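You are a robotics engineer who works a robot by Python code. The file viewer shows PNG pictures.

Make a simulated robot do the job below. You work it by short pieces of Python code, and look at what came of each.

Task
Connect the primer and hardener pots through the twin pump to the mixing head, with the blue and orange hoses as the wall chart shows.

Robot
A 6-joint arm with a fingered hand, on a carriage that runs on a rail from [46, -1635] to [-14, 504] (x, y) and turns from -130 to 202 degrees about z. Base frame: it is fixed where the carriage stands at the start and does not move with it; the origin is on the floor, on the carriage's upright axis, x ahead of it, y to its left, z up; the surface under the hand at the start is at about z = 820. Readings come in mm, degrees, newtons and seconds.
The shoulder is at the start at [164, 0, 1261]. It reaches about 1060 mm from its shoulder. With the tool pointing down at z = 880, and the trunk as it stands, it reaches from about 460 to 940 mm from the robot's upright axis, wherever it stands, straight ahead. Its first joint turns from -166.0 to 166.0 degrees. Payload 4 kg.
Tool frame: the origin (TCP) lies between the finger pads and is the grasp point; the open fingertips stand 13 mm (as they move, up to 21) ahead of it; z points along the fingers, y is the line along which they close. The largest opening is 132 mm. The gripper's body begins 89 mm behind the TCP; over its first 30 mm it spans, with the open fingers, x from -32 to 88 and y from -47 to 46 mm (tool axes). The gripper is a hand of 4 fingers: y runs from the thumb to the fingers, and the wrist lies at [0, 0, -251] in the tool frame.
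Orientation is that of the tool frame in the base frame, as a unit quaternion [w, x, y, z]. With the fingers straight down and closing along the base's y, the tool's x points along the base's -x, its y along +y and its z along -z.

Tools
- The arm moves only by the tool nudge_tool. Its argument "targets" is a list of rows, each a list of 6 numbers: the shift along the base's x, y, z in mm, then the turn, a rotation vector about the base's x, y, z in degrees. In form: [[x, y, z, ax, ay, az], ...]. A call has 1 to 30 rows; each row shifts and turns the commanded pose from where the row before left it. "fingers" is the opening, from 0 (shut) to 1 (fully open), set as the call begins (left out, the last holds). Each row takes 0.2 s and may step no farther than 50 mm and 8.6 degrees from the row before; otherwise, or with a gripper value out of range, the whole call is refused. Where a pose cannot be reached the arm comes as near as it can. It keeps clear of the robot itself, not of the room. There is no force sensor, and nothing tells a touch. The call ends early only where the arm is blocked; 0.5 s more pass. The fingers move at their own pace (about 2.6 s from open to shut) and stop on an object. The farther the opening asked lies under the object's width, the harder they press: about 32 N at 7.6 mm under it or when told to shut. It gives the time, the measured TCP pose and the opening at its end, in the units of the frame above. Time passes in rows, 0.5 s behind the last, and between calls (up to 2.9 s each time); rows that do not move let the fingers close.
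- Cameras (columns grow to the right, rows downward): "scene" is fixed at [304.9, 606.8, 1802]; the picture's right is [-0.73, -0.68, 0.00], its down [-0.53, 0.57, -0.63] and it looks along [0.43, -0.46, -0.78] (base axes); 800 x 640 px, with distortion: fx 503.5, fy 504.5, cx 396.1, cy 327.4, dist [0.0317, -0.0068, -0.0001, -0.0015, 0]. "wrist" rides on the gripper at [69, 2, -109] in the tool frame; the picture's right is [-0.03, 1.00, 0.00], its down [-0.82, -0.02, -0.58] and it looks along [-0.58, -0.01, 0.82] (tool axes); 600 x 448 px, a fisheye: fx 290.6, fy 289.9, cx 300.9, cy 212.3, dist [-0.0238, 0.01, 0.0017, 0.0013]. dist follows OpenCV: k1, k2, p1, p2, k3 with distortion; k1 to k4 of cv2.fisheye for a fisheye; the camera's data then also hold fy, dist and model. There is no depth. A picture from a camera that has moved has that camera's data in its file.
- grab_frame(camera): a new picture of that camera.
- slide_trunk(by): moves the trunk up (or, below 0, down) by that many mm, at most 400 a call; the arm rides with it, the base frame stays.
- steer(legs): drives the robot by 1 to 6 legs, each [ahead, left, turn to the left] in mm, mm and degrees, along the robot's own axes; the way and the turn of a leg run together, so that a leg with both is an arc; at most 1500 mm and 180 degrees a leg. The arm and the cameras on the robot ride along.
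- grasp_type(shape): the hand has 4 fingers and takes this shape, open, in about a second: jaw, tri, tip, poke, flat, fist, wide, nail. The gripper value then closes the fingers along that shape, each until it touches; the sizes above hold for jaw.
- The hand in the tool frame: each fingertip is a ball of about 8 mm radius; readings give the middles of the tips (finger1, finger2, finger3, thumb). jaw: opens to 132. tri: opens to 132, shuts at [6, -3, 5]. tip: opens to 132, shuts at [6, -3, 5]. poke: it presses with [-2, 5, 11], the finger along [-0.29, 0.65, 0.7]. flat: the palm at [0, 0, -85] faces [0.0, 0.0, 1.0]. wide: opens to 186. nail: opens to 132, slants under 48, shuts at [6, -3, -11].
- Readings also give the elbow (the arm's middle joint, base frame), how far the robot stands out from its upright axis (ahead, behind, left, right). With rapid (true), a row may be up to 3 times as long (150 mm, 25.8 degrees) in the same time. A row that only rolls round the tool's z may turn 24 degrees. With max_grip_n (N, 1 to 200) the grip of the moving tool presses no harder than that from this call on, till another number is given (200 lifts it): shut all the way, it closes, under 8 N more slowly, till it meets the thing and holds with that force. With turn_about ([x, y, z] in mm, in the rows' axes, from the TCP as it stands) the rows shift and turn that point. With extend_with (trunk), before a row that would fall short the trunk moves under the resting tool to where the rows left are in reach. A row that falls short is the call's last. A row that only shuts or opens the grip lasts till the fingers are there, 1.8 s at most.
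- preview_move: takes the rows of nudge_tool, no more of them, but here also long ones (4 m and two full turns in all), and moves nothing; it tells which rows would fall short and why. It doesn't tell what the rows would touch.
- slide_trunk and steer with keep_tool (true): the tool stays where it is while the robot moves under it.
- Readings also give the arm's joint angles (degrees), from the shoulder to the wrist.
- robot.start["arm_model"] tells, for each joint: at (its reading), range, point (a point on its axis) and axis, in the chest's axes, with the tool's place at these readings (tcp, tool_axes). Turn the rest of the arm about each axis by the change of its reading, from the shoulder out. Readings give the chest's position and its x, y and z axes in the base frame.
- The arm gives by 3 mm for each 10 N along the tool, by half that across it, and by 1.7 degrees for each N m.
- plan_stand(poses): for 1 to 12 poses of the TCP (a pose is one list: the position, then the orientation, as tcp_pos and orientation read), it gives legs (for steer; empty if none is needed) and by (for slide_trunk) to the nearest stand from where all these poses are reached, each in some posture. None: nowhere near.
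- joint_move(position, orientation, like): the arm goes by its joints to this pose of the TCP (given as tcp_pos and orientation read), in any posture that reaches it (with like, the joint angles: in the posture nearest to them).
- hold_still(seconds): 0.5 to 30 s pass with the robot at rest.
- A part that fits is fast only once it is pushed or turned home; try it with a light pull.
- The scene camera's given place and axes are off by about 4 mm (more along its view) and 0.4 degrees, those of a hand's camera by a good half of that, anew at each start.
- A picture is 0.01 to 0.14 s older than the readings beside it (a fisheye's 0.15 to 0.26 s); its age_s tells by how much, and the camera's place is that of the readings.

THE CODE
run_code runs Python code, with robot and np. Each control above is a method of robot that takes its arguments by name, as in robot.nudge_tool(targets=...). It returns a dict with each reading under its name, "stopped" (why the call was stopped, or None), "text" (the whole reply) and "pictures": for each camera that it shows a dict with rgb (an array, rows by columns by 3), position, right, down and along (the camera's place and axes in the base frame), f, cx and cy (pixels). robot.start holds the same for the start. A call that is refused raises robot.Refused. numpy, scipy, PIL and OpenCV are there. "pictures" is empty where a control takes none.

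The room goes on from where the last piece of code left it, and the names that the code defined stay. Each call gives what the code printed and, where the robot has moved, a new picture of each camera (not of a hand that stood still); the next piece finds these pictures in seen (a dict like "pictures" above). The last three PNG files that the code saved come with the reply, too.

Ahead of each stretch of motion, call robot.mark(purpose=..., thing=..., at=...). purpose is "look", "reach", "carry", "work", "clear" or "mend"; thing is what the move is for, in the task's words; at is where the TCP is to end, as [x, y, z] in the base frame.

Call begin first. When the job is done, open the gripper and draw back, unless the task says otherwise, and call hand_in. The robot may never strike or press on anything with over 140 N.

Request:
begin()

```text
The code runs in /workdir/runs/start0.
time_s: 0.0
tcp_pos: [663.4, -345.8, 1228.8]
orientation: [0.001, 0.0, 1.0, 0.0]
grip_width: 131.9
shape: jaw
fingertips: [[17.8, 74.7, 5.2], [-18.5, 73.9, 5.1], [-18.3, -73.9, 5.6], [17.9, -73.8, 5.1]]
joint angles: [34.6, 30.7, 0.0, 84.6, 0.0, 64.7, -124.6]
elbow: [372.0, -143.4, 1602.5]
trunk travel left (down, up): [-575.0, 53.0]
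robot x, y, heading: [-2.0, -0.1, 0.0]
stands out: [723.0, 300.0, 738.0, 1868.0]
chest position: [163.6, -0.2, 1260.3]
chest axes: [[1.0, 0.0, 0.0], [0.0, 1.0, 0.0], [0.0, 0.0, 1.0]]
at 0 s; pictures: scene, wrist
```

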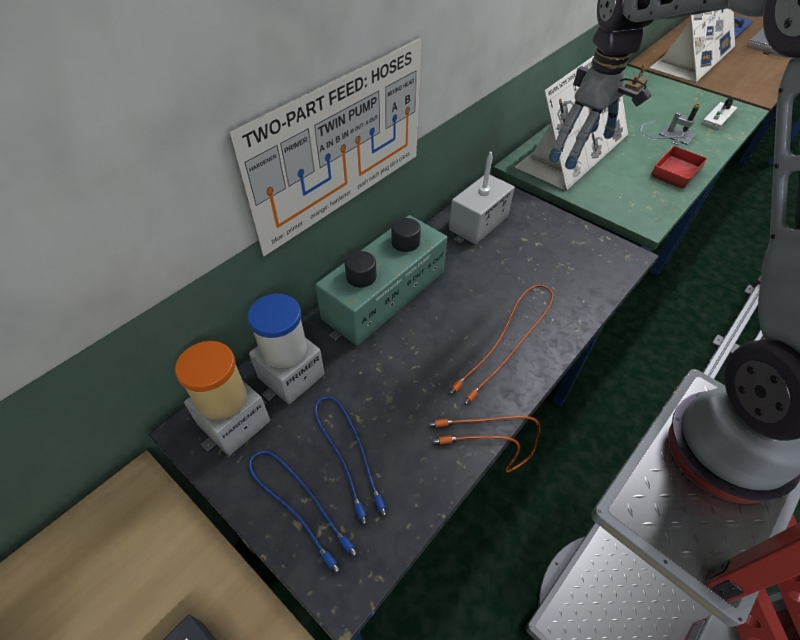

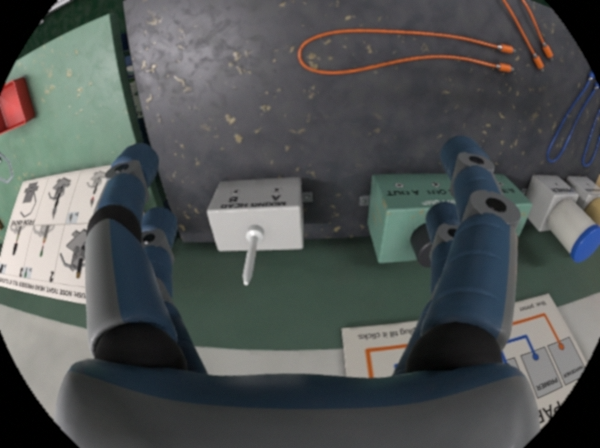

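```python
import numpy as np, cv2, json
from PIL import Image
S=robot.start
for k,v in S.items():
    if k!='pictures': print(k, v)
for c,p in S['pictures'].items():
    print(c,{k:(v if k!='rgb' else v.shape) for k,v in p.items()})
def crop(img,x0,y0,x1,y1,s,name):
    im=Image.fromarray(img).crop((x0,y0,x1,y1)).resize((int((x1-x0)*s),int((y1-y0)*s)),Image.BICUBIC); im.save(name)
sc=S['pictures']['scene']['rgb']
crop(sc,220,30,440,260,5,'a.png')
crop(sc,160,200,460,470,4,'b.png')
crop(sc,300,130,540,350,5,'c.png')
```

```text
stopped None
text time_s: 0.0
tcp_pos: [663.4, -345.8, 1228.8]
orientation: [0.001, 0.0, 1.0, 0.0]
grip_width: 131.9
shape: jaw
fingertips: [[17.8, 74.7, 5.2], [-18.5, 73.9, 5.1], [-18.3, -73.9, 5.6], [17.9, -73.8, 5.1]]
joint angles: [34.6, 30.7, 0.0, 84.6, 0.0, 64.7, -124.6]
elbow: [372.0, -143.4, 1602.5]
trunk travel left (down, up): [-575.0, 53.0]
robot x, y, heading: [-2.0, -0.1, 0.0]
stands out: [723.0, 300.0, 738.0, 1868.0]
chest position: [163.6, -0.2, 1260.3]
chest axes: [[1.0, 0.0, 0.0], [0.0, 1.0, 0.0], [0.0, 0.0, 1.0]]
time_s 0.0
tcp_pos [663.4, -345.8, 1228.8]
orientation [0.001, 0.0, 1.0, 0.0]
grip_width 131.9
shape jaw
fingertips [[17.8, 74.7, 5.2], [-18.5, 73.9, 5.1], [-18.3, -73.9, 5.6], [17.9, -73.8, 5.1]]
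joint angles [34.6, 30.7, 0.0, 84.6, 0.0, 64.7, -124.6]
elbow [372.0, -143.4, 1602.5]
trunk travel left (down, up) [-575.0, 53.0]
robot x, y, heading [-2.0, -0.1, 0.0]
stands out [723.0, 300.0, 738.0, 1868.0]
chest position [163.6, -0.2, 1260.3]
chest axes [[1.0, 0.0, 0.0], [0.0, 1.0, 0.0], [0.0, 0.0, 1.0]]
arm_model {'at': [34.64, 30.71, 0.0, 84.59, -0.01, 64.69, -124.64], 'range': [[-164.0, 164.0], [-84.0, 118.0], [0.0, 0.0], [2.0, 147.0], [-164.0, 164.0], [-115.0, 115.0], [-172.0, 172.0]], 'point': [[0.0, 0.0, -162.5], [0.0, 0.0, 0.0], [53.4, -36.9, 109.4], [206.5, -142.7, 344.1], [310.1, -214.2, 328.8], [500.2, -345.6, 219.6], [500.2, -345.7, 149.6]], 'axis': [[0.0, 0.0, -1.0], [0.5685, 0.8227, 0.0], [0.0, 0.0, 0.0], [0.5685, 0.8227, 0.0], [0.7438, -0.5139, -0.4274], [0.5684, 0.8227, -0.0001], [0.0, -0.0001, -1.0]], 'slides': [False, False, False, False, False, False, False], 'tcp': [500.2, -345.7, -31.8], 'tool_axes': [[-1.0, -0.0001, 0.0], [-0.0001, 1.0, -0.0001], [0.0, -0.0001, -1.0]]}
scene {'position': array([ 304.9,  606.8, 1802. ]), 'right': array([-0.7297, -0.6838,  0.    ]), 'down': array([-0.5311,  0.5668, -0.6298]), 'along': array([ 0.4307, -0.4596, -0.7767]), 'f': 503.5, 'cx': 396.1, 'cy': 327.4, 'fy': 504.5, 'dist': array([ 0.0317, -0.0068, -0.0001, -0.0015,  0.    ]), 'model': 'radial', 'age_s': 0.013, 'rgb': (640, 800, 3)}
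wrist {'position': array([ 594.9, -344.5, 1338.4]), 'right': array([ 2.550e-02,  9.997e-01, -5.000e-04]), 'down': array([ 0.8155, -0.0205,  0.5783]), 'along': array([ 0.578 , -0.0152, -0.8158]), 'f': 290.6, 'cx': 300.9, 'cy': 212.3, 'fy': 289.9, 'dist': array([-0.0238,  0.01  ,  0.0017,  0.0013]), 'model': 'fisheye', 'age_s': 0.218, 'rgb': (448, 600, 3)}
at 0 s; pictures: a.png, b.png, c.png
```

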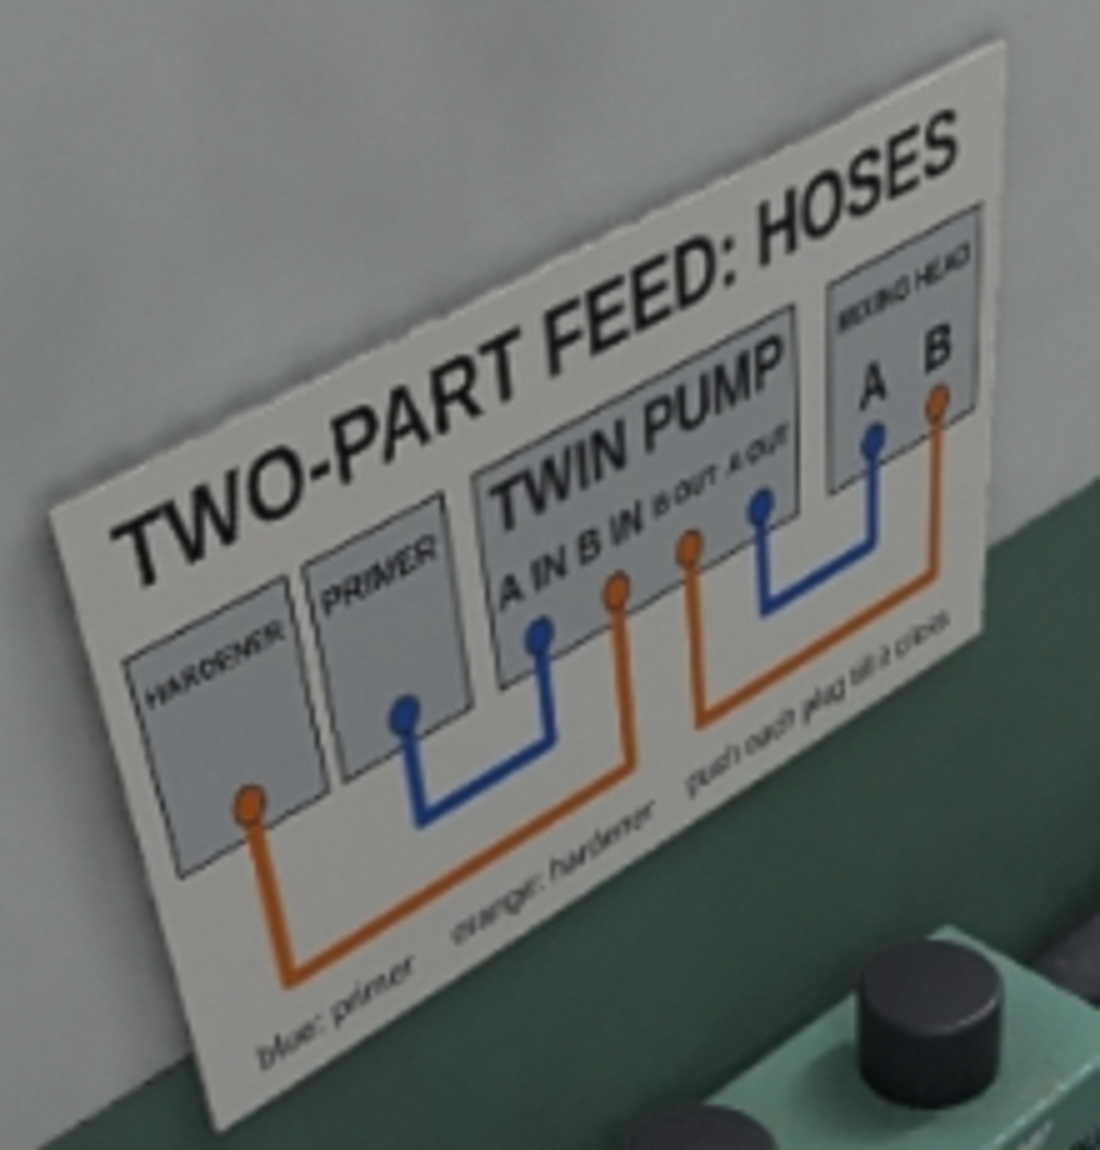

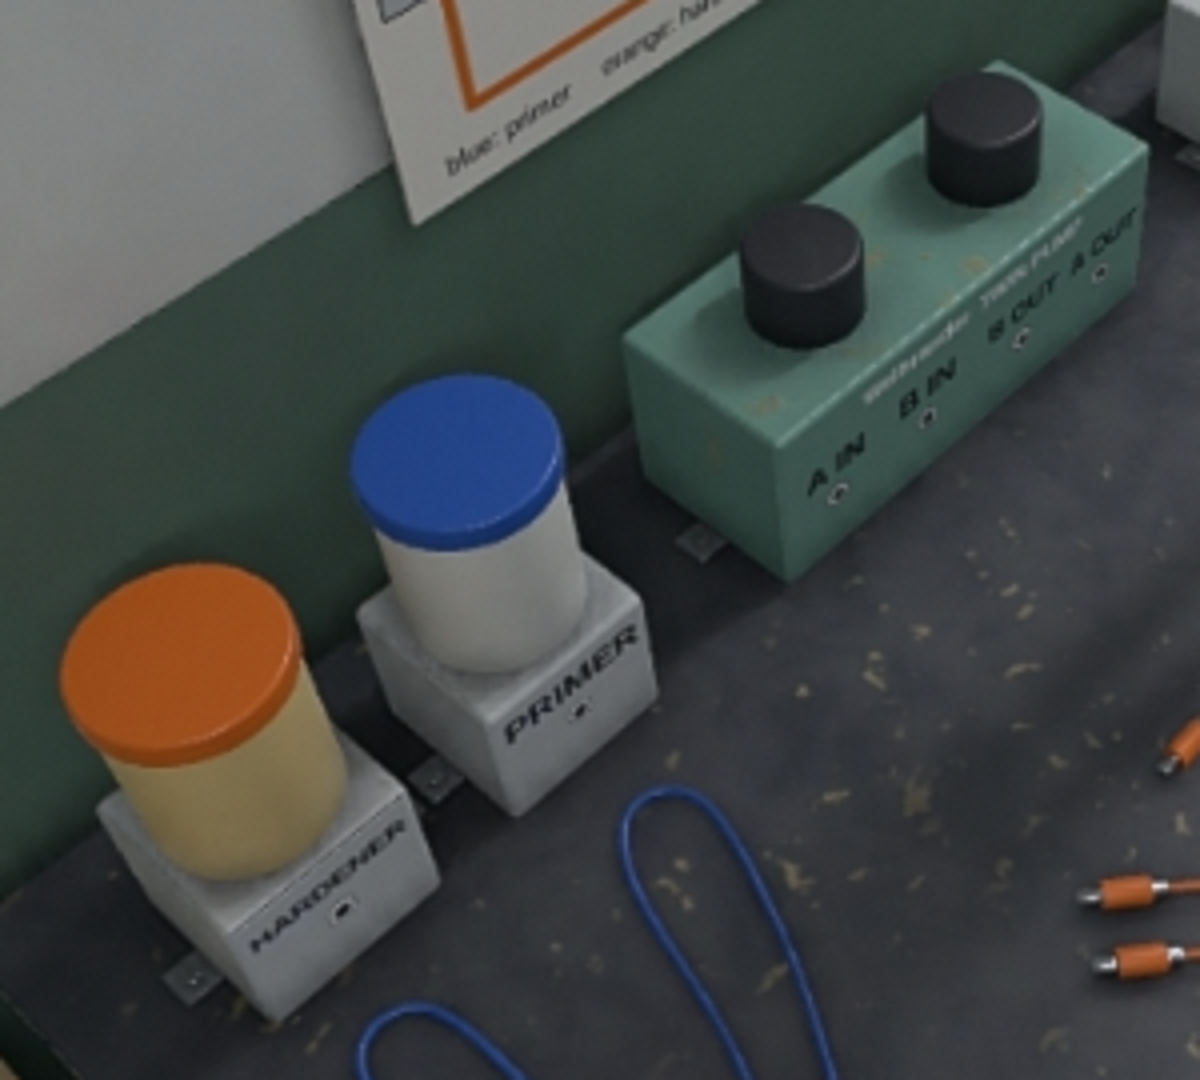

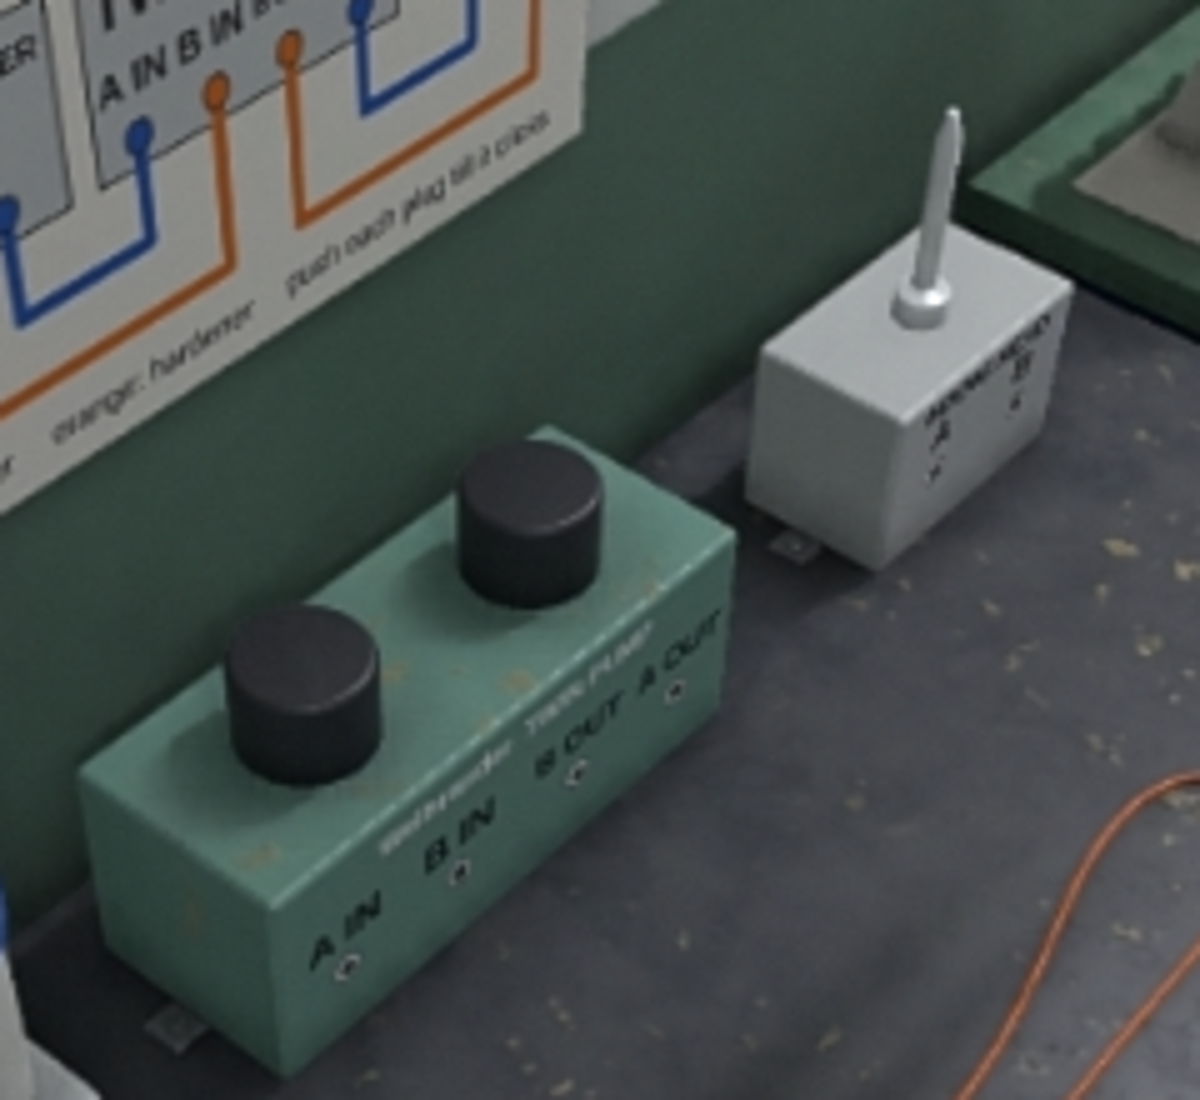

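```python
from scipy.spatial.transform import Rotation as Rot
from scipy.optimize import least_squares
np.set_printoptions(precision=2,suppress=True)
def KD(p): return np.array([[p['f'],0,p['cx']],[0,p['fy'],p['cy']],[0,0,1.]]),np.array(p['dist'],float)
def RC(p):
    M=np.array([p['right'],p['down'],p['along']],float)
    u,s,vt=np.linalg.svd(M); return u@vt
def ray(p,uv):
    K,D=KD(p); a=np.array(uv,float).reshape(-1,1,2)
    n=cv2.fisheye.undistortPoints(a,K,D) if p['model']=='fisheye' else cv2.undistortPoints(a,K,D)
    n=n.reshape(-1,2); d=np.c_[n,np.ones(len(n))]@RC(p); d/=np.linalg.norm(d,axis=1)[:,None]
    return d[0] if np.ndim(uv)==1 else d
def proj(p,X):
    K,D=KD(p); Xc=(np.array(X,float).reshape(-1,3)-p['position'])@RC(p).T
    if p['model']=='fisheye':
        r=np.hypot(Xc[:,0],Xc[:,1])+1e-12; th=np.arctan2(r,Xc[:,2]); td=th*(1+D[0]*th**2+D[1]*th**4+D[2]*th**6+D[3]*th**8)
        o=np.c_[K[0,0]*td*Xc[:,0]/r+K[0,2],K[1,1]*td*Xc[:,1]/r+K[1,2]]
    else:
        o=cv2.projectPoints(Xc.reshape(-1,1,3),np.zeros(3),np.zeros(3),K,D)[0].reshape(-1,2)
    return o[0] if np.ndim(X)==1 else o
def onz(p,uv,z):
    d=ray(p,uv); return p['position']+d*(z-p['position'][2])/d[2]
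def onpl(p,uv,X0,n):
    d=ray(p,uv); n=np.array(n,float); return p['position']+d*((np.array(X0)-p['position'])@n)/(d@n)
def tri(obs):
    A=np.zeros((3,3));b=np.zeros(3)
    for p,uv in obs:
        d=ray(p,uv); M=np.eye(3)-np.outer(d,d); A+=M; b+=M@p['position']
    X=np.linalg.solve(A,b); return X,[proj(p,X)-np.array(uv) for p,uv in obs]
P0=S['pictures']['scene']; W0=S['pictures']['wrist']
def cropg(img,x0,y0,x1,y1,s,name,step=10,pts=None,gam=1.0):
    # enlarged crop, ticks at the border; pixel centres are integer coords
    a=img[max(y0,0):y1,max(x0,0):x1]; x0=max(x0,0); y0=max(y0,0)
    if gam!=1: a=(255*(a/255.)**gam).astype(np.uint8)
    a=cv2.resize(a,None,fx=s,fy=s,interpolation=cv2.INTER_CUBIC)
    for x in range((x0//step+1)*step,x1,step):
        u=int((x-x0+.5)*s); cv2.line(a,(u,0),(u,8),(255,255,0),1); cv2.putText(a,str(x),(u-12,20),0,.38,(255,255,0),1)
    for y in range((y0//step+1)*step,y1,step):
        v=int((y-y0+.5)*s); cv2.line(a,(0,v),(8,v),(255,255,0),1); cv2.putText(a,str(y),(10,v+4),0,.38,(255,255,0),1)
    if pts is not None:
        for q in np.array(pts).reshape(-1,2):
            cv2.drawMarker(a,(int((q[0]-x0+.5)*s),int((q[1]-y0+.5)*s)),(0,255,0),cv2.MARKER_CROSS,9,1)
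    if name: Image.fromarray(a).save(name)
    return a
cropg(sc,230,380,410,590,6,'a.png')
cropg(sc,410,270,570,490,6,'b.png')
cropg(W0['rgb'],190,0,600,300,3,'c.png',20)
for n,uv in dict(hard_bl=(228,455),hard_br=(269,420),prim_bl=(289,403),prim_br=(324,374),pump_bl=(357,345),pump_br=(444,271),head_bl=(475,244),head_br=(508,214),tc=(658,253),tc2=(148,431),tc3=(362,628),b1=(335,568),b2=(352,553),b3=(363,520),b4=(383,512),o1=(432,425),o2=(435,442),o3=(451,391),o4=(466,402)).items():
    print(n,onz(P0,uv,820))
```

```text
hard_bl [871.06 511.85 820.  ]
hard_br [874.08 404.15 820.  ]
prim_bl [875.5  347.57 820.  ]
prim_br [876.58 242.69 820.  ]
pump_bl [881.28 131.29 820.  ]
pump_br [ 889.66 -210.61  820.  ]
head_bl [ 894.77 -356.96  820.  ]
head_br [ 904.25 -534.11  820.  ]
tc [ 493.16 -678.64  820.  ]
tc2 [1041.2   594.97  820.  ]
tc3 [446.87 538.5  820.  ]
b1 [548.72 507.09 820.  ]
b2 [544.65 468.85 820.  ]
b3 [572.07 413.88 820.  ]
b4 [554.63 377.02 820.  ]
o1 [606.59 170.92 820.  ]
o2 [575.99 196.92 820.  ]
o3 [630.9   76.03 820.  ]
o4 [588.22  75.34 820.  ]
at 0 s; pictures: a.png, b.png, c.png
```

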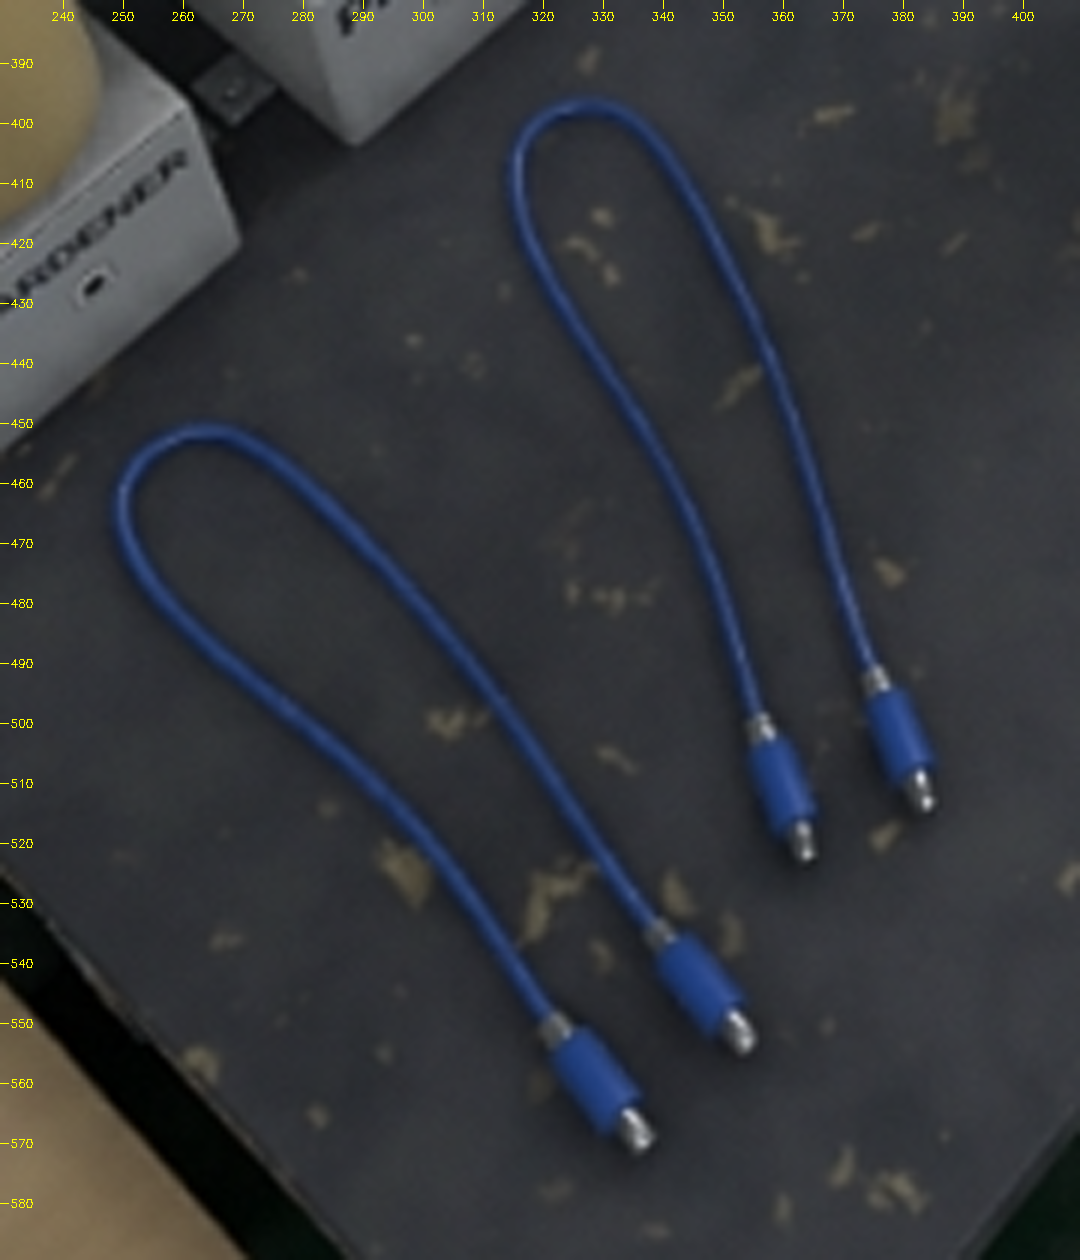

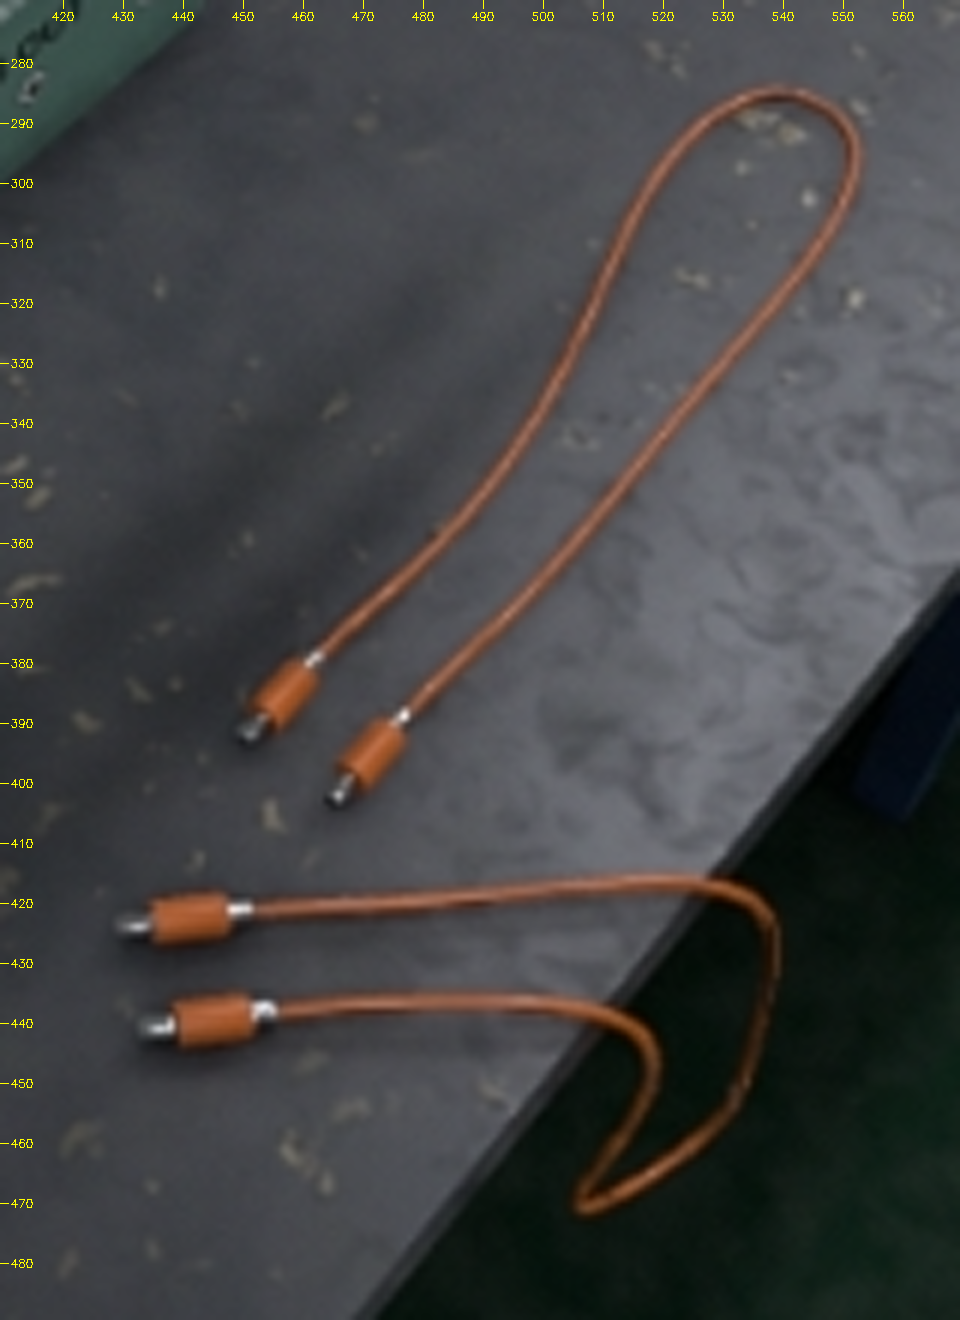

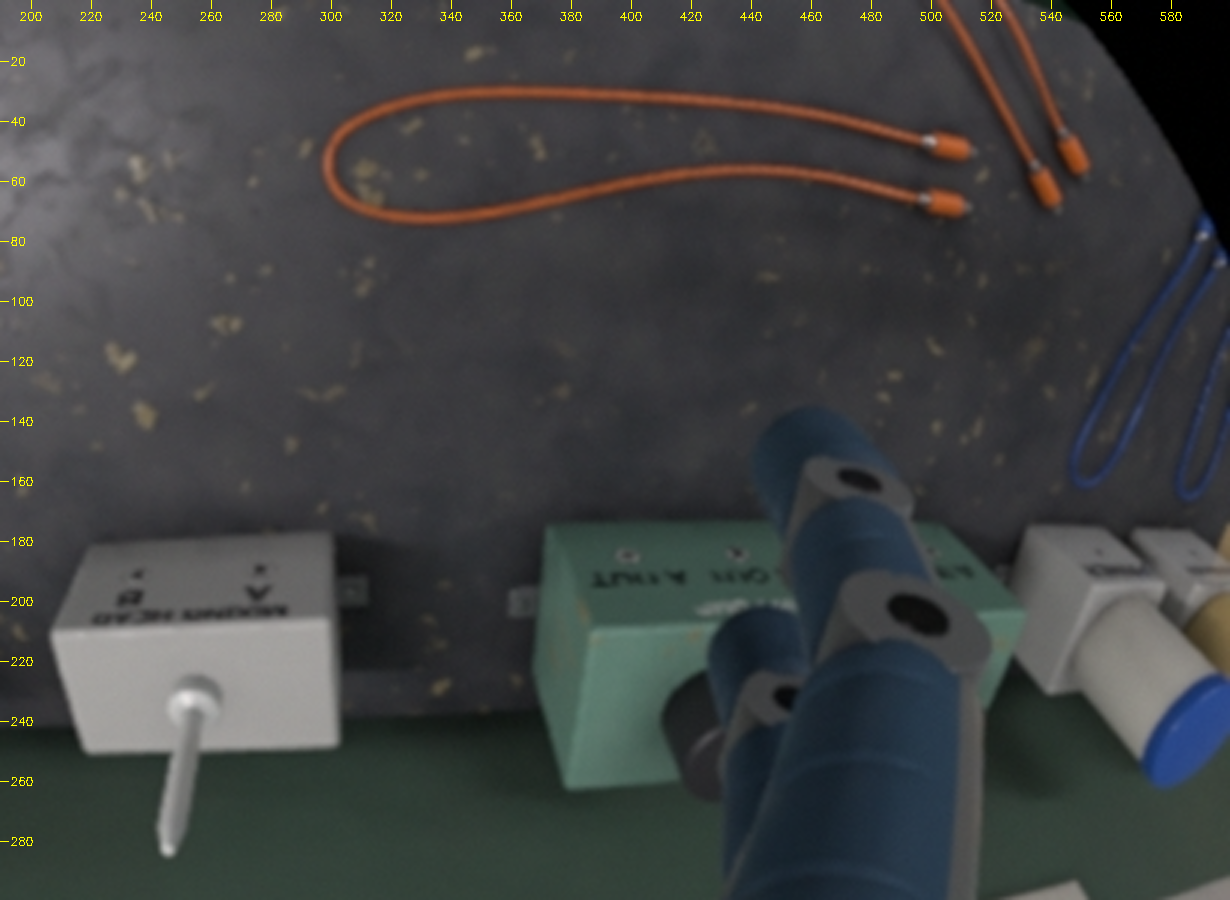

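```python
pairs=dict(hard=((245.2,427),(587,184)),prim=((304.7,377.3),(556,183.5)),AIN=((369,323),(500,183.5)),BOUT=((415,284.3),(435,183.8)),AOUT=((434.7,267.9),(398.5,184.3)),HA=((486.5,224),(276.3,189.2)),HB=((503,210),(235.3,190.8)),
 o3=((456.5,385.3),(505,67.3)),o4=((471.5,395),(506.5,48.3)),o1=((441,422.3),(538,62)),o2=((445,439.5),(547.5,51.5)),
 head_bl=((475,243.7),(300,177)),head_tl=((480.3,213.8),(301,205.5)),head_tr=((514.3,186.8),(206.5,210)),pump_br=((443.8,271),(371.7,175)),pump_tr=((446.7,237),(386,209.5)),noz=((490.2,151.5),(245.5,284)),sp=((544.2,302.5),(330,57.7)),sp2=((552,319.2),(368.5,48)),sp3=((524,239),(228.5,119)))
for n,(a,b) in pairs.items():
    X,e=tri([(P0,a),(W0,b)]); print(n,X,np.array(e).ravel())
for nm,pts in dict(b1=[(335.7,571),(333.5,565),(324,552.5),(321,549.5)],b2=[(354.5,554.5),(351,548.5),(341,537),(338,533.5)],b3=[(364,522.5),(362.5,516.5),(357.5,502.5),(356,498.5)],b4=[(384.3,514.5),(382,508),(377,494.5),(375,490.5)],
  o1=[(429,424),(434.5,423.5),(447.3,421.5),(451,421)],o2=[(432.5,441),(438.5,440.5),(451,438.5),(455,438)],o3=[(449.5,393),(453,389.3),(460.3,381),(463,378)],o4=[(464.5,403.5),(468,399),(475,391),(477.5,388)]).items():
    Q=np.array([onz(P0,q,828) for q in pts]); d=Q[0]-Q[-1]
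    print(nm,Q[:,:2].ravel(),np.linalg.norm(np.diff(Q,axis=0),axis=1),np.degrees(np.arctan2(d[1],d[0])))
```

```text
hard [858.45 457.81 870.14] [2.56 2.93 0.05 2.79]
prim [861.82 297.59 871.44] [2.36 2.74 0.07 3.1 ]
AIN [868.93  92.   870.09] [2.18 2.56 0.11 3.59]
BOUT [874.66 -79.87 867.83] [2.15 2.54 0.16 4.17]
AOUT [ 876.89 -160.28  867.  ] [2.11 2.5  0.19 4.37]
HA [ 885.63 -398.88  864.61] [1.96 2.34 0.26 4.51]
HB [ 885.7  -479.21  867.26] [2.09 2.47 0.33 4.82]
o3 [619.16  61.59 832.16] [3.04 1.88 0.55 3.84]
o4 [578.89  58.5  832.82] [3.11 1.72 0.6  3.77]
o1 [586.25 156.53 830.59] [2.83 1.76 0.39 3.21]
o2 [555.06 181.67 830.82] [2.64 1.56 0.34 2.83]
head_bl [ 884.32 -353.27  821.  ] [2.15 2.34 0.35 4.45]
head_tl [ 882.45 -351.68  928.46] [2.04 2.8  0.11 5.41]
head_tr [ 892.21 -526.58  919.54] [1.64 2.36 0.07 4.46]
pump_br [ 879.47 -205.52  822.33] [1.94 2.15 0.24 3.82]
pump_tr [ 882.19 -204.73  942.12] [1.62 2.29 0.02 4.11]
noz [ 942.47 -441.4  1049.94] [ 0.65  2.41 -0.71  3.9 ]
sp [ 630.35 -297.48  821.36] [-2.34 -1.09 -0.93 -3.5 ]
sp2 [ 593.68 -239.14  845.37] [ -8.31  -4.    -2.72 -12.46]
sp3 [ 776.13 -480.32  812.76] [ 9.1   4.73  4.69 14.14]
b1 [542.18 510.36 552.36 506.4  580.59 504.05 588.46 504.36] [10.92 28.33  7.87] 172.6180687575622
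b2 [537.53 468.64 549.62 465.92 577.76 464.73 586.43 464.31] [12.39 28.17  8.68] 174.93383108136024
b3 [565.22 417.38 575.24 411.56 601.33 399.59 609.06 396.18] [11.58 28.71  8.45] 154.19111193660942
b4 [547.51 380.57 559.28 374.77 584.68 362.7  593.12 359.74] [13.12 28.12  8.95] 155.46093537200298
o1 [610.4  177.08 602.53 168.06 585.47 145.47 580.4  139.06] [11.97 28.31  8.17] 51.71984360881478
o2 [579.09 202.12 570.62 192.61 554.34 171.05 548.9  164.37] [12.73 27.02  8.6 ] 51.34308263666092
o3 [627.39  86.74 627.79  73.78 629.62  45.03 630.19  34.37] [12.97 28.8  10.68] 93.05551355875129
o4 [585.98  84.96 587.41  70.55 588.74  43.28 589.45  33.08] [14.47 27.31 10.22] 93.83235773842608
at 0 s; pictures: none, as the robot has not moved
```

```python
def Rq(q): return Rot.from_quat([q[1],q[2],q[3],q[0]]).as_matrix()
def qR(R):
    q=Rot.from_matrix(R).as_quat(); return [q[3],q[0],q[1],q[2]]
R0=Rq(S['orientation']); T0=np.array(S['tcp_pos'])
pts=[T0+R0@np.array(t) for t in S['fingertips']]+[T0+R0@np.array([0,0,z]) for z in (0,-89,-138,-181,-251)]+[T0+R0@np.array([69,2,-109])]
cropg(sc,530,0,680,185,6,'a.png',pts=proj(P0,pts),gam=.7)
cropg(sc,165,280,345,465,6,'b.png',gam=.8)
pts=[T0+R0@np.array(t) for t in S['fingertips']]
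cropg(W0['rgb'],0,0,600,448,2,'c.png',50,pts=proj(W0,pts),gam=.7)
print(proj(W0,pts), proj(W0,[T0+R0@np.array([-18,0,5]),T0+R0@np.array([18,0,5]),T0+R0@np.array([-50,0,5])]))
print(R0.T@(W0['position']-T0), (R0.T@RC(W0).T).T)
```

```text
[[457.79 156.68]
 [440.54 218.19]
 [166.44 222.87]
 [147.42 163.43]] [[302.86 221.05]
 [301.01 153.94]
 [304.06 266.16]]
[  68.28    1.3  -109.74] [[-0.03  1.    0.  ]
 [-0.82 -0.02 -0.58]
 [-0.58 -0.02  0.82]]
at 0 s; pictures: a.png, b.png, c.png
```

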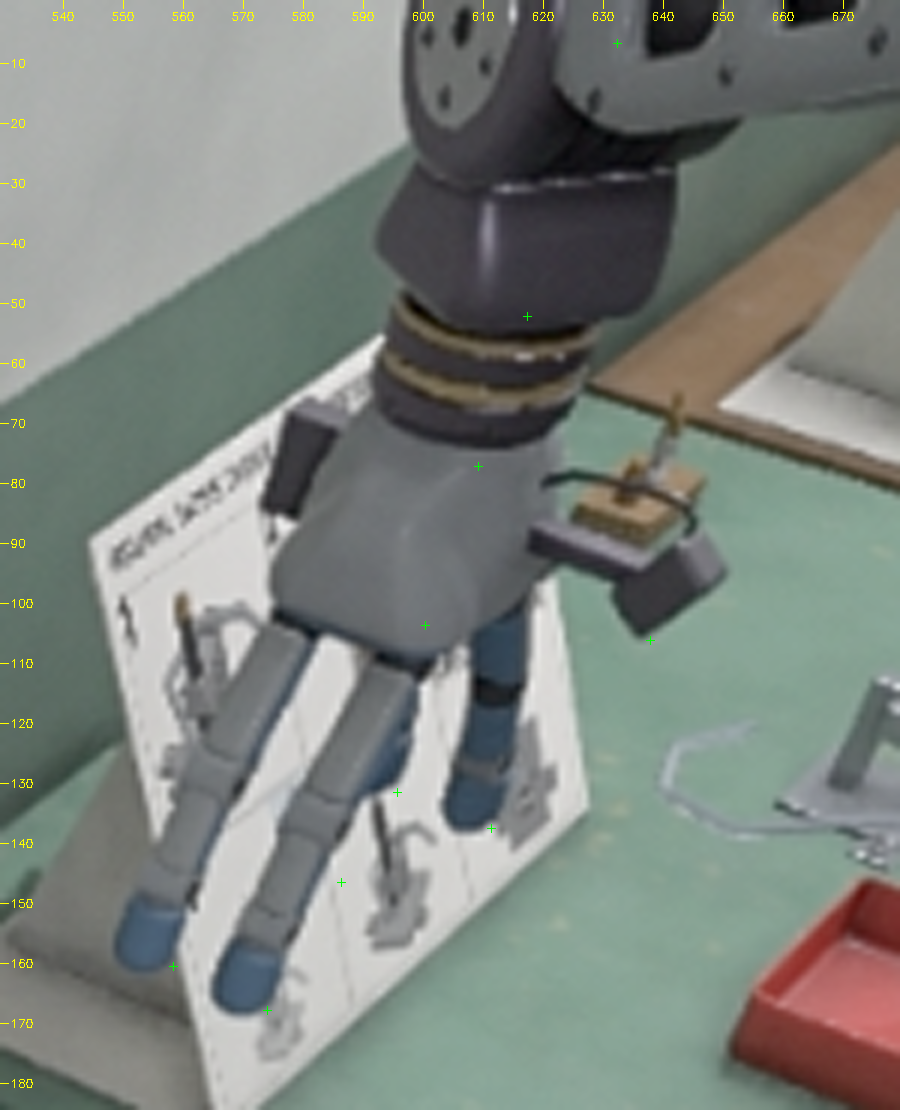

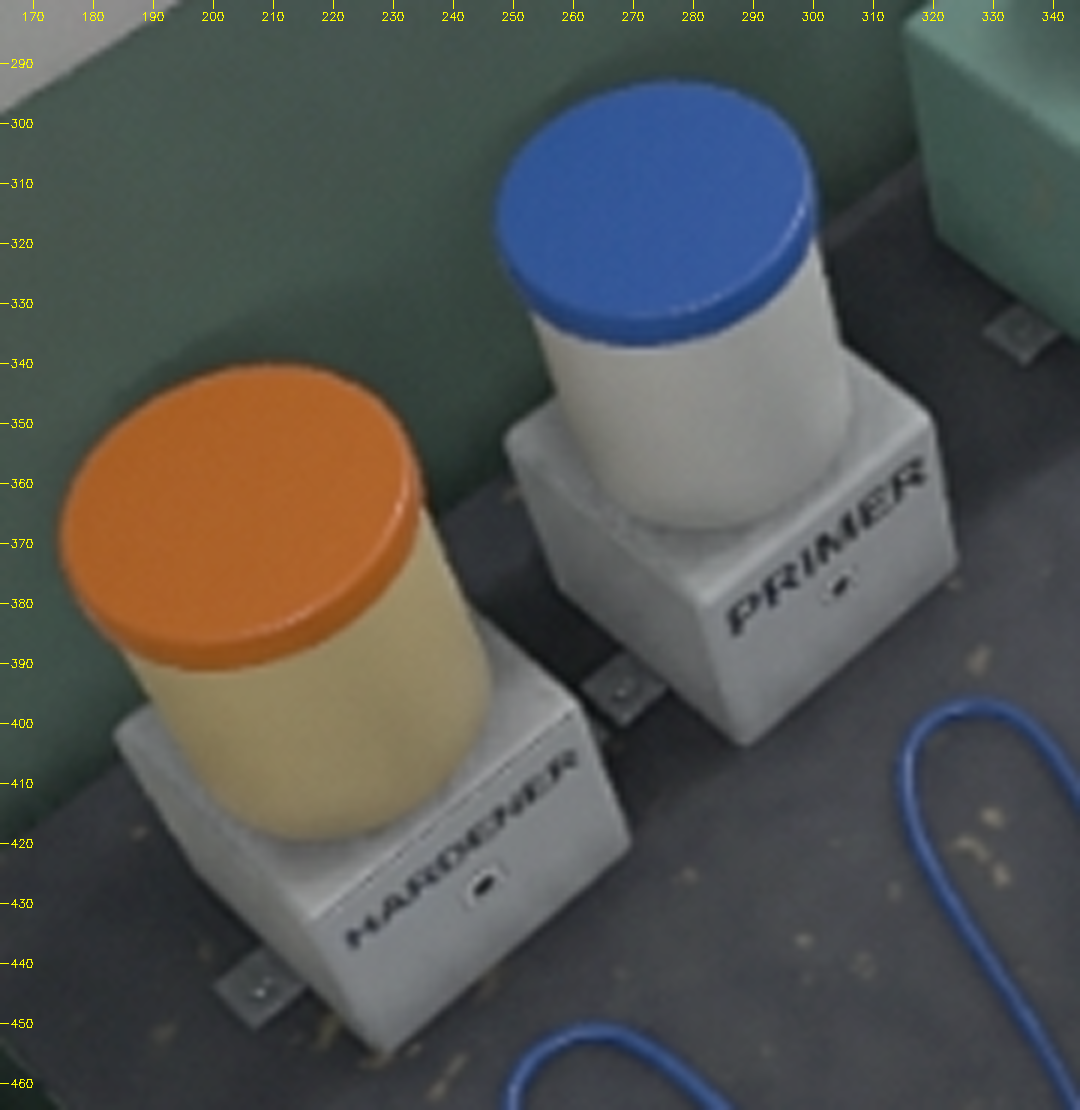

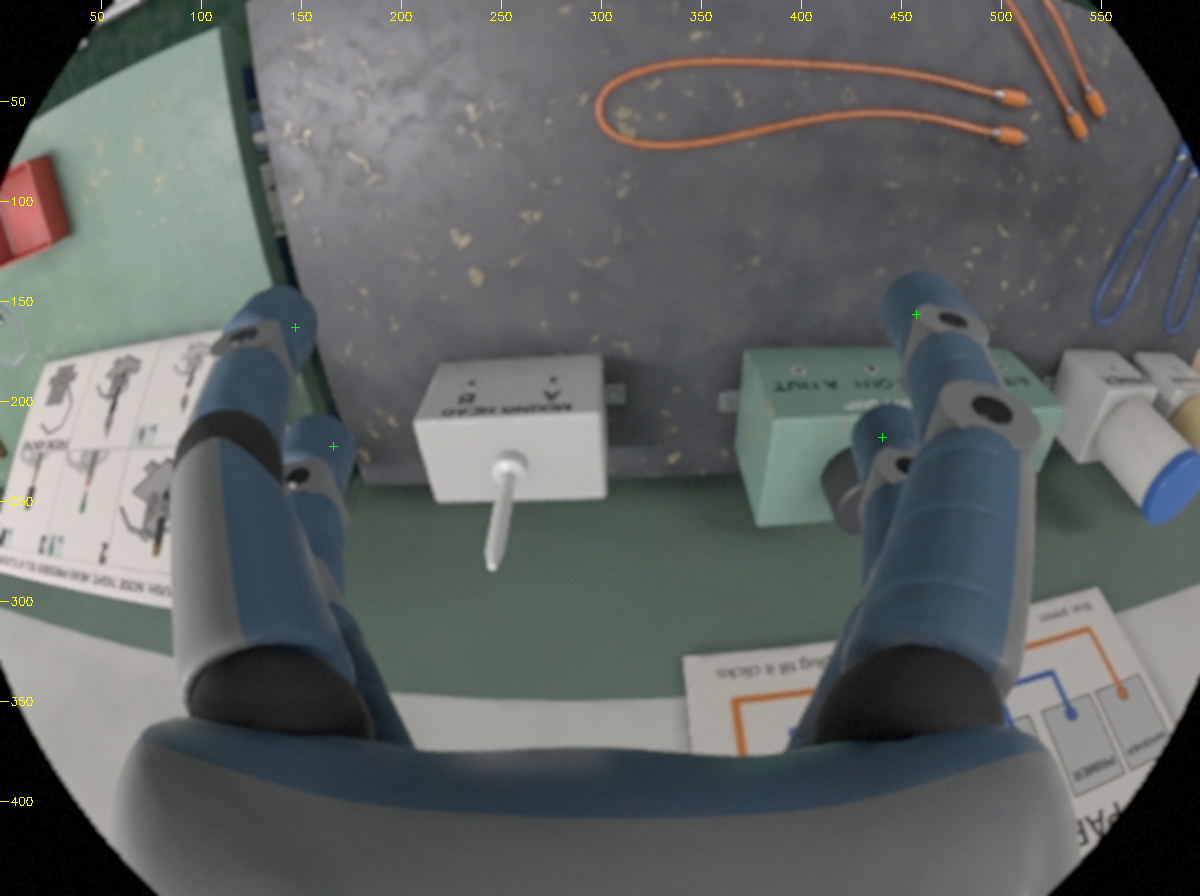

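```python
off=np.array([4.5,3.0])
for uv in [(578,66.5),(573,84),(579,86),(585,72),(587,68),(592,40),(599,27),(597,15),(592,62),(642,30),(638,50),(575,96),(651,95),(636,105)]:
    print(uv,[R0.T@(onpl(P0,np.array(uv)+off,T0+[0,dy,0],[0,1,0])-T0) for dy in (0,15)])
def plen(px,z=823):
    Q=np.array([onz(P0,q,z) for q in px]); return np.linalg.norm(np.diff(Q,axis=0),axis=1).sum()
print('blue1',plen([(321,549.5),(305,525),(290,509),(265,488),(253,475),(250,463),(254,454),(264,451),(275,455),(290,469),(312,495),(338,533.5)]))
print('blue2',plen([(356,498.5),(346,468),(335,448),(320,425),(315.5,410),(319,400),(328,397),(338,402),(348,417),(362,452),(375,490.5)]))
print('or2',plen([(463,378),(485,356),(500,336),(512,311),(522,294),(532,287),(541,285),(549,289),(552,297),(545,311),(520,341),(497,368),(477.5,388)]))
# pot lid
for z in (1000,1020,1040): 
    Q=np.array([onz(P0,q,z) for q in [(175,367),(233,358),(208,340),(200,386.5)]]); print(z,Q.ravel())
print(onpl(P0,(217,432),(871,511,0),(1,0,0)),onpl(P0,(261,398),(874,404,0),(1,0,0)),onz(P0,(184,402),910),onz(P0,(217,432),910),onz(P0,(261,398),910))
```

```text
(578, 66.5) [array([ -54.02,    0.  , -135.53]), array([ -47.54,   15.  , -142.43])]
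(573, 84) [array([ -54.04,   -0.  , -103.06]), array([ -47.56,   15.  , -110.48])]
(579, 86) [array([ -41.16,    0.  , -103.44]), array([ -34.89,   15.  , -110.85])]
(585, 72) [array([ -37.62,    0.  , -130.56]), array([ -31.4 ,   15.  , -137.54])]
(587, 68) [array([ -36.11,    0.  , -138.23]), array([ -29.91,   15.  , -145.09])]
(592, 40) [array([ -42.23,    0.  , -184.63]), array([ -35.94,   15.  , -190.76])]
(599, 27) [array([ -36.62,    0.  , -207.11]), array([ -30.41,   15.  , -212.88])]
(597, 15) [array([ -46.4 ,    0.  , -223.44]), array([ -40.04,   15.  , -228.96])]
(592, 62) [array([ -30.18,    0.  , -150.62]), array([ -24.08,   15.  , -157.28])]
(642, 30) [array([  37.08,    0.  , -221.14]), array([  42.12,   15.  , -226.69])]
(638, 50) [array([  42.39,    0.  , -191.46]), array([  47.35,   15.  , -197.48])]
(575, 96) [array([-43.23,   0.  , -83.42]), array([-36.92,  15.  , -91.15])]
(651, 95) [array([  91.82,    0.  , -130.93]), array([  96.  ,   15.  , -137.91])]
(636, 105) [array([  73.8 ,    0.  , -106.64]), array([  78.27,   15.  , -114.  ])]
blue1 513.6950591355585
blue2 514.6579502691075
or2 798.221286405599
1000 [ 991.69  492.69 1000.    928.81  405.11 1000.   1001.73  412.92 1000.
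  919.2   485.04 1000.  ]
1020 [ 974.57  495.54 1020.    913.25  410.14 1020.    984.35  417.76 1020.
  903.88  488.08 1020.  ]
1040 [ 957.44  498.39 1040.    897.69  415.17 1040.    966.98  422.59 1040.
  888.56  491.11 1040.  ]
[871.   507.86 915.7 ] [874.   402.7  910.03] [979.82 513.85 910.  ] [874.64 507.22 910.  ] [874.02 402.7  910.  ]
at 0 s; pictures: none, as the robot has not moved
```

```python
LOG=[]   # every picture with its pose
CMD={'p':T0.copy(),'R':np.diag([-1.,1,-1])}
def Rt(psi,tilt=0.,roll=0.):
    # psi: heading of the plug (tool -x); tilt>0: the hand leans back over the hose
    return Rot.from_euler('z',psi,degrees=True).as_matrix()@Rot.from_euler('x',roll,degrees=True).as_matrix()@Rot.from_euler('y',-tilt,degrees=True).as_matrix()@np.diag([-1.,1,-1])
def ang(R):
    M=R@np.diag([-1.,1,-1]); a=Rot.from_matrix(M).as_euler('ZXY',degrees=True); return np.array([a[0],-a[2],a[1]])
LAST={}
def rep(r,tag=''):
    global LAST; LAST=r
    R=Rq(r['orientation'])
    print(tag,'t',r['time_s'],'tcp',r['tcp_pos'],'d',np.array(r['tcp_pos'])-CMD['p'],'ang',ang(R),'w',r['grip_width'],'stop',r['stopped']); print('   tips',r['fingertips'],'j',r['joint angles'])
    return r
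def snap(cam='wrist',n=1,tag=''):
    ps=[robot.grab_frame(camera=cam) for _ in range(n)]
    p=dict(ps[-1]['pictures'][cam]); p['rgb']=np.mean([q['pictures'][cam]['rgb'] for q in ps],axis=0).round().astype(np.uint8)
    p['tag']=tag; p['cam']=cam
    src=ps[-1] if 'tcp_pos' in ps[-1] else LAST
    p['T']=np.array(src['tcp_pos']); p['R']=Rq(src['orientation']); p['tips']=src.get('fingertips')
    LOG.append(p); return p
LAST=S
w0=snap('wrist',6,'start'); s0=snap('scene',8,'start')
r=robot.grab_frame(camera='wrist'); print({k:v for k,v in r.items() if k not in('pictures',)})
print(Rt(0,6)[:,2], ang(Rt(93,6)))
robot.mark(purpose='reach',thing='orange hose',at=[630,40,930])
r=rep(robot.steer(legs=[[5.6,-200,0]],keep_tool=True)); print(r['text'])
```

```text
{'stopped': None, 'text': 'taken', 'taken': ''}
[ 0.1   0.   -0.99] [93.  6.  0.]
 t 4.5 tcp [664.3, -341.5, 1229.7] d [0.9 4.3 0.9] ang [ 0.11 -0.11  0.  ] w 131.9 stop None
   tips [[17.8, 74.7, 5.2], [-18.5, 73.9, 5.1], [-18.3, -73.9, 5.6], [17.9, -73.8, 5.1]] j [16.4, 19.1, 0.0, 103.3, 0.0, 57.6, -106.4]
time_s: 4.5
tcp_pos: [664.3, -341.5, 1229.7]
orientation: [-0.001, -0.001, 1.0, 0.0]
grip_width: 131.9
shape: jaw
fingertips: [[17.8, 74.7, 5.2], [-18.5, 73.9, 5.1], [-18.3, -73.9, 5.6], [17.9, -73.8, 5.1]]
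joint angles: [16.4, 19.1, 0.0, 103.3, 0.0, 57.6, -106.4]
elbow: [339.4, -246.7, 1650.4]
trunk travel left (down, up): [-575.0, 53.0]
robot x, y, heading: [4.7, -201.2, 0.1]
stands out: [715.0, 300.0, 936.0, 1670.0]
chest position: [169.1, -198.1, 1260.9]
chest axes: [[1.0, 0.0043, 0.0], [-0.0043, 1.0, 0.0], [0.0, 0.0, 1.0]]
at 5 s; pictures: scene, wrist
```

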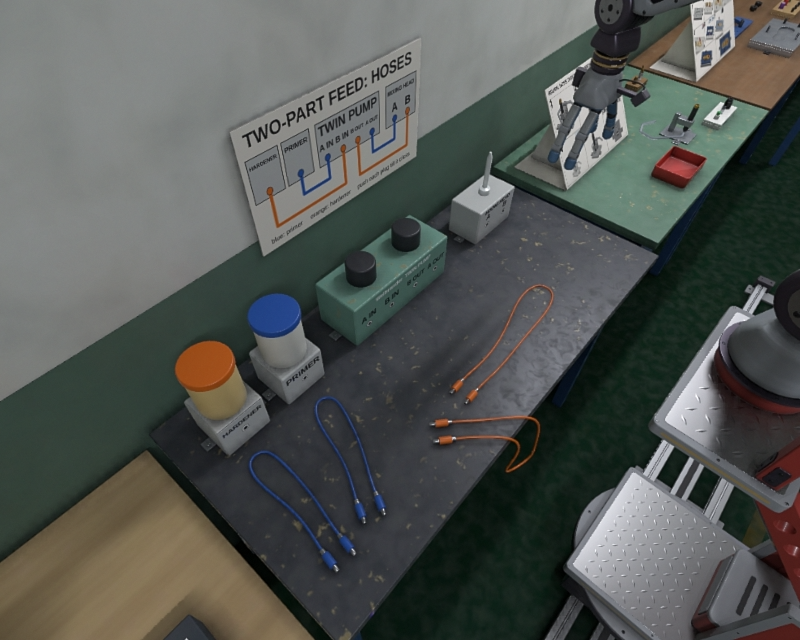

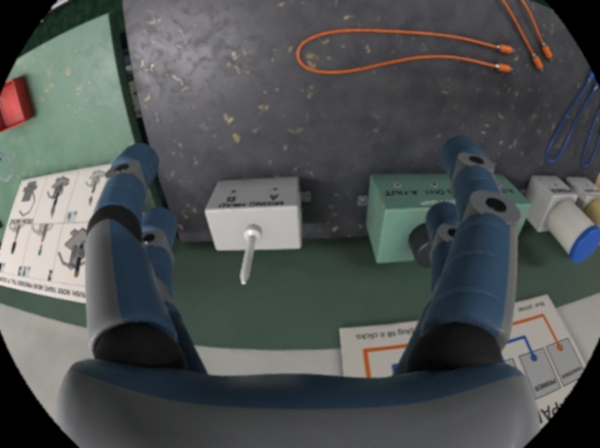

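```python
from scipy.interpolate import PchipInterpolator
def sync(r=None,psi_hint=None):
    r=r or LAST; a=ang(Rq(r['orientation']))
    h=CMD.get('a',[0,0,0])[0] if psi_hint is None else psi_hint
    a[0]+=360*np.round((h-a[0])/360); CMD['p']=np.array(r['tcp_pos'],float); CMD['a']=a; CMD['R']=Rt(*a)
def mkrows(wps,step=42.,astep=7.5,ease=True):
    W=np.array([np.r_[CMD['p'],CMD['a']]]+[np.r_[w[0],w[1]] for w in wps],float)
    seg=np.maximum(np.linalg.norm(np.diff(W[:,:3],axis=0),axis=1)/step,np.linalg.norm(np.diff(W[:,3:],axis=0),axis=1)/astep)+1e-6
    s=np.r_[0,np.cumsum(seg)]; f=PchipInterpolator(s,W,axis=0)
    D=f(np.linspace(0,s[-1],600))
    c=np.r_[0,np.cumsum(np.maximum(np.linalg.norm(np.diff(D[:,:3],axis=0),axis=1)/step,np.linalg.norm(np.diff(D[:,3:],axis=0),axis=1)/astep)+1e-9)]
    L=c[-1]
    if ease and L>2.5:
        n=int(np.ceil(L+1.4)); w=np.ones(n); w[0]=.45; w[-1]=.35; w[-2]=.8
    else:
        n=max(1,int(np.ceil(L-1e-3))); w=np.ones(n)
    u=np.cumsum(w)/w.sum()*L
    Q=np.array([np.interp(u,c,D[:,k]) for k in range(6)]).T; Q[-1]=W[-1]
    rows=[];p=CMD['p'];R=CMD['R']
    for q in Q:
        Rn=Rt(*q[3:]); rows.append([float(x) for x in np.r_[q[:3]-p,Rot.from_matrix(Rn@R.T).as_rotvec(degrees=True)]]); p=q[:3];R=Rn
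    return rows,Q
def go(wps,step=42.,astep=7.5,fingers=None,ease=True,tag='',pad=0,**kw):
    rows,Q=mkrows(wps,step,astep,ease)
    rows+= [[0.]*6]*pad; Q=np.r_[Q,np.repeat(Q[-1:],pad,0)]
    for i in range(0,len(rows),30):
        a=dict(kw)
        if fingers is not None: a['fingers']=float(fingers)
        r=robot.nudge_tool(targets=rows[i:i+30],**a)
        q=Q[min(i+29,len(Q)-1)]; CMD['p']=q[:3].copy(); CMD['a']=q[3:].copy(); CMD['R']=Rt(*q[3:])
        rep(r,tag)
        if r['stopped']: print(r['text']); sync(r); break
    return r
def prev(wps,**k):
    rows,Q=mkrows(wps,**k); r=robot.preview_move(targets=rows[:30]); print(len(rows),r['text'])
sync()
prev([([645,-150,1080],[46,3,0]),([624,42,930],[93,6,0])])
r=rep(robot.grasp_type(shape='nail'))
r=go([([645,-150,1080],[46,3,0])],fingers=0.45)
w1=snap('wrist',4,'way1'); s1=snap('scene',4,'way1')
r=go([([624,42,930],[93,6,0])],fingers=0.2)
w2=snap('wrist',4,'hover1'); s2=snap('scene',4,'hover1')
cropg(w1['rgb'],0,0,600,448,2,'a.png',50,gam=.8)
cropg(w2['rgb'],0,0,600,448,2,'b.png',50,gam=.8)
cropg(s2['rgb'],400,220,600,430,5,'c.png',gam=.7)
```

```text
14 every row is in reach
fingertips at the last pose, as now bent (base frame): [[551.0, 21.0, 923.0], [549.0, 57.0, 926.0], [697.0, 65.0, 927.0], [699.0, 29.0, 923.0]]
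 t 5.4 tcp [664.3, -341.7, 1229.6] d [ 0.  -0.2 -0.1] ang [ 0.11 -0.11  0.  ] w 131.9 stop None
   tips [[17.8, 74.7, 5.2], [-18.5, 73.9, 5.1], [-18.3, -73.9, 5.6], [17.9, -73.8, 5.1]] j [16.5, 19.2, 0.0, 103.2, 0.0, 57.6, -106.5]
 t 7.5 tcp [646.9, -150.9, 1078.3] d [ 1.9 -0.9 -1.7] ang [45.95  3.03  0.09] w 37.6 stop None
   tips [[17.9, 24.1, -5.8], [-17.6, 24.2, -5.5], [-17.9, -23.9, -6.1], [17.8, -28.1, -2.2]] j [-4.4, 27.2, 0.0, 119.1, 3.8, 31.5, -134.4]
 t 9.7 tcp [623.5, 42.5, 931.9] d [-0.5  0.5  1.9] ang [93.08  5.43 -0.06] w 26.9 stop None
   tips [[18.1, 21.0, -10.4], [-17.7, 21.3, -10.7], [-17.7, -20.9, -9.9], [17.8, -20.8, -11.5]] j [-25.1, 47.0, 0.0, 112.9, 15.9, 18.8, -172.7]
at 10 s; pictures: scene, wrist, a.png, b.png, c.png
```

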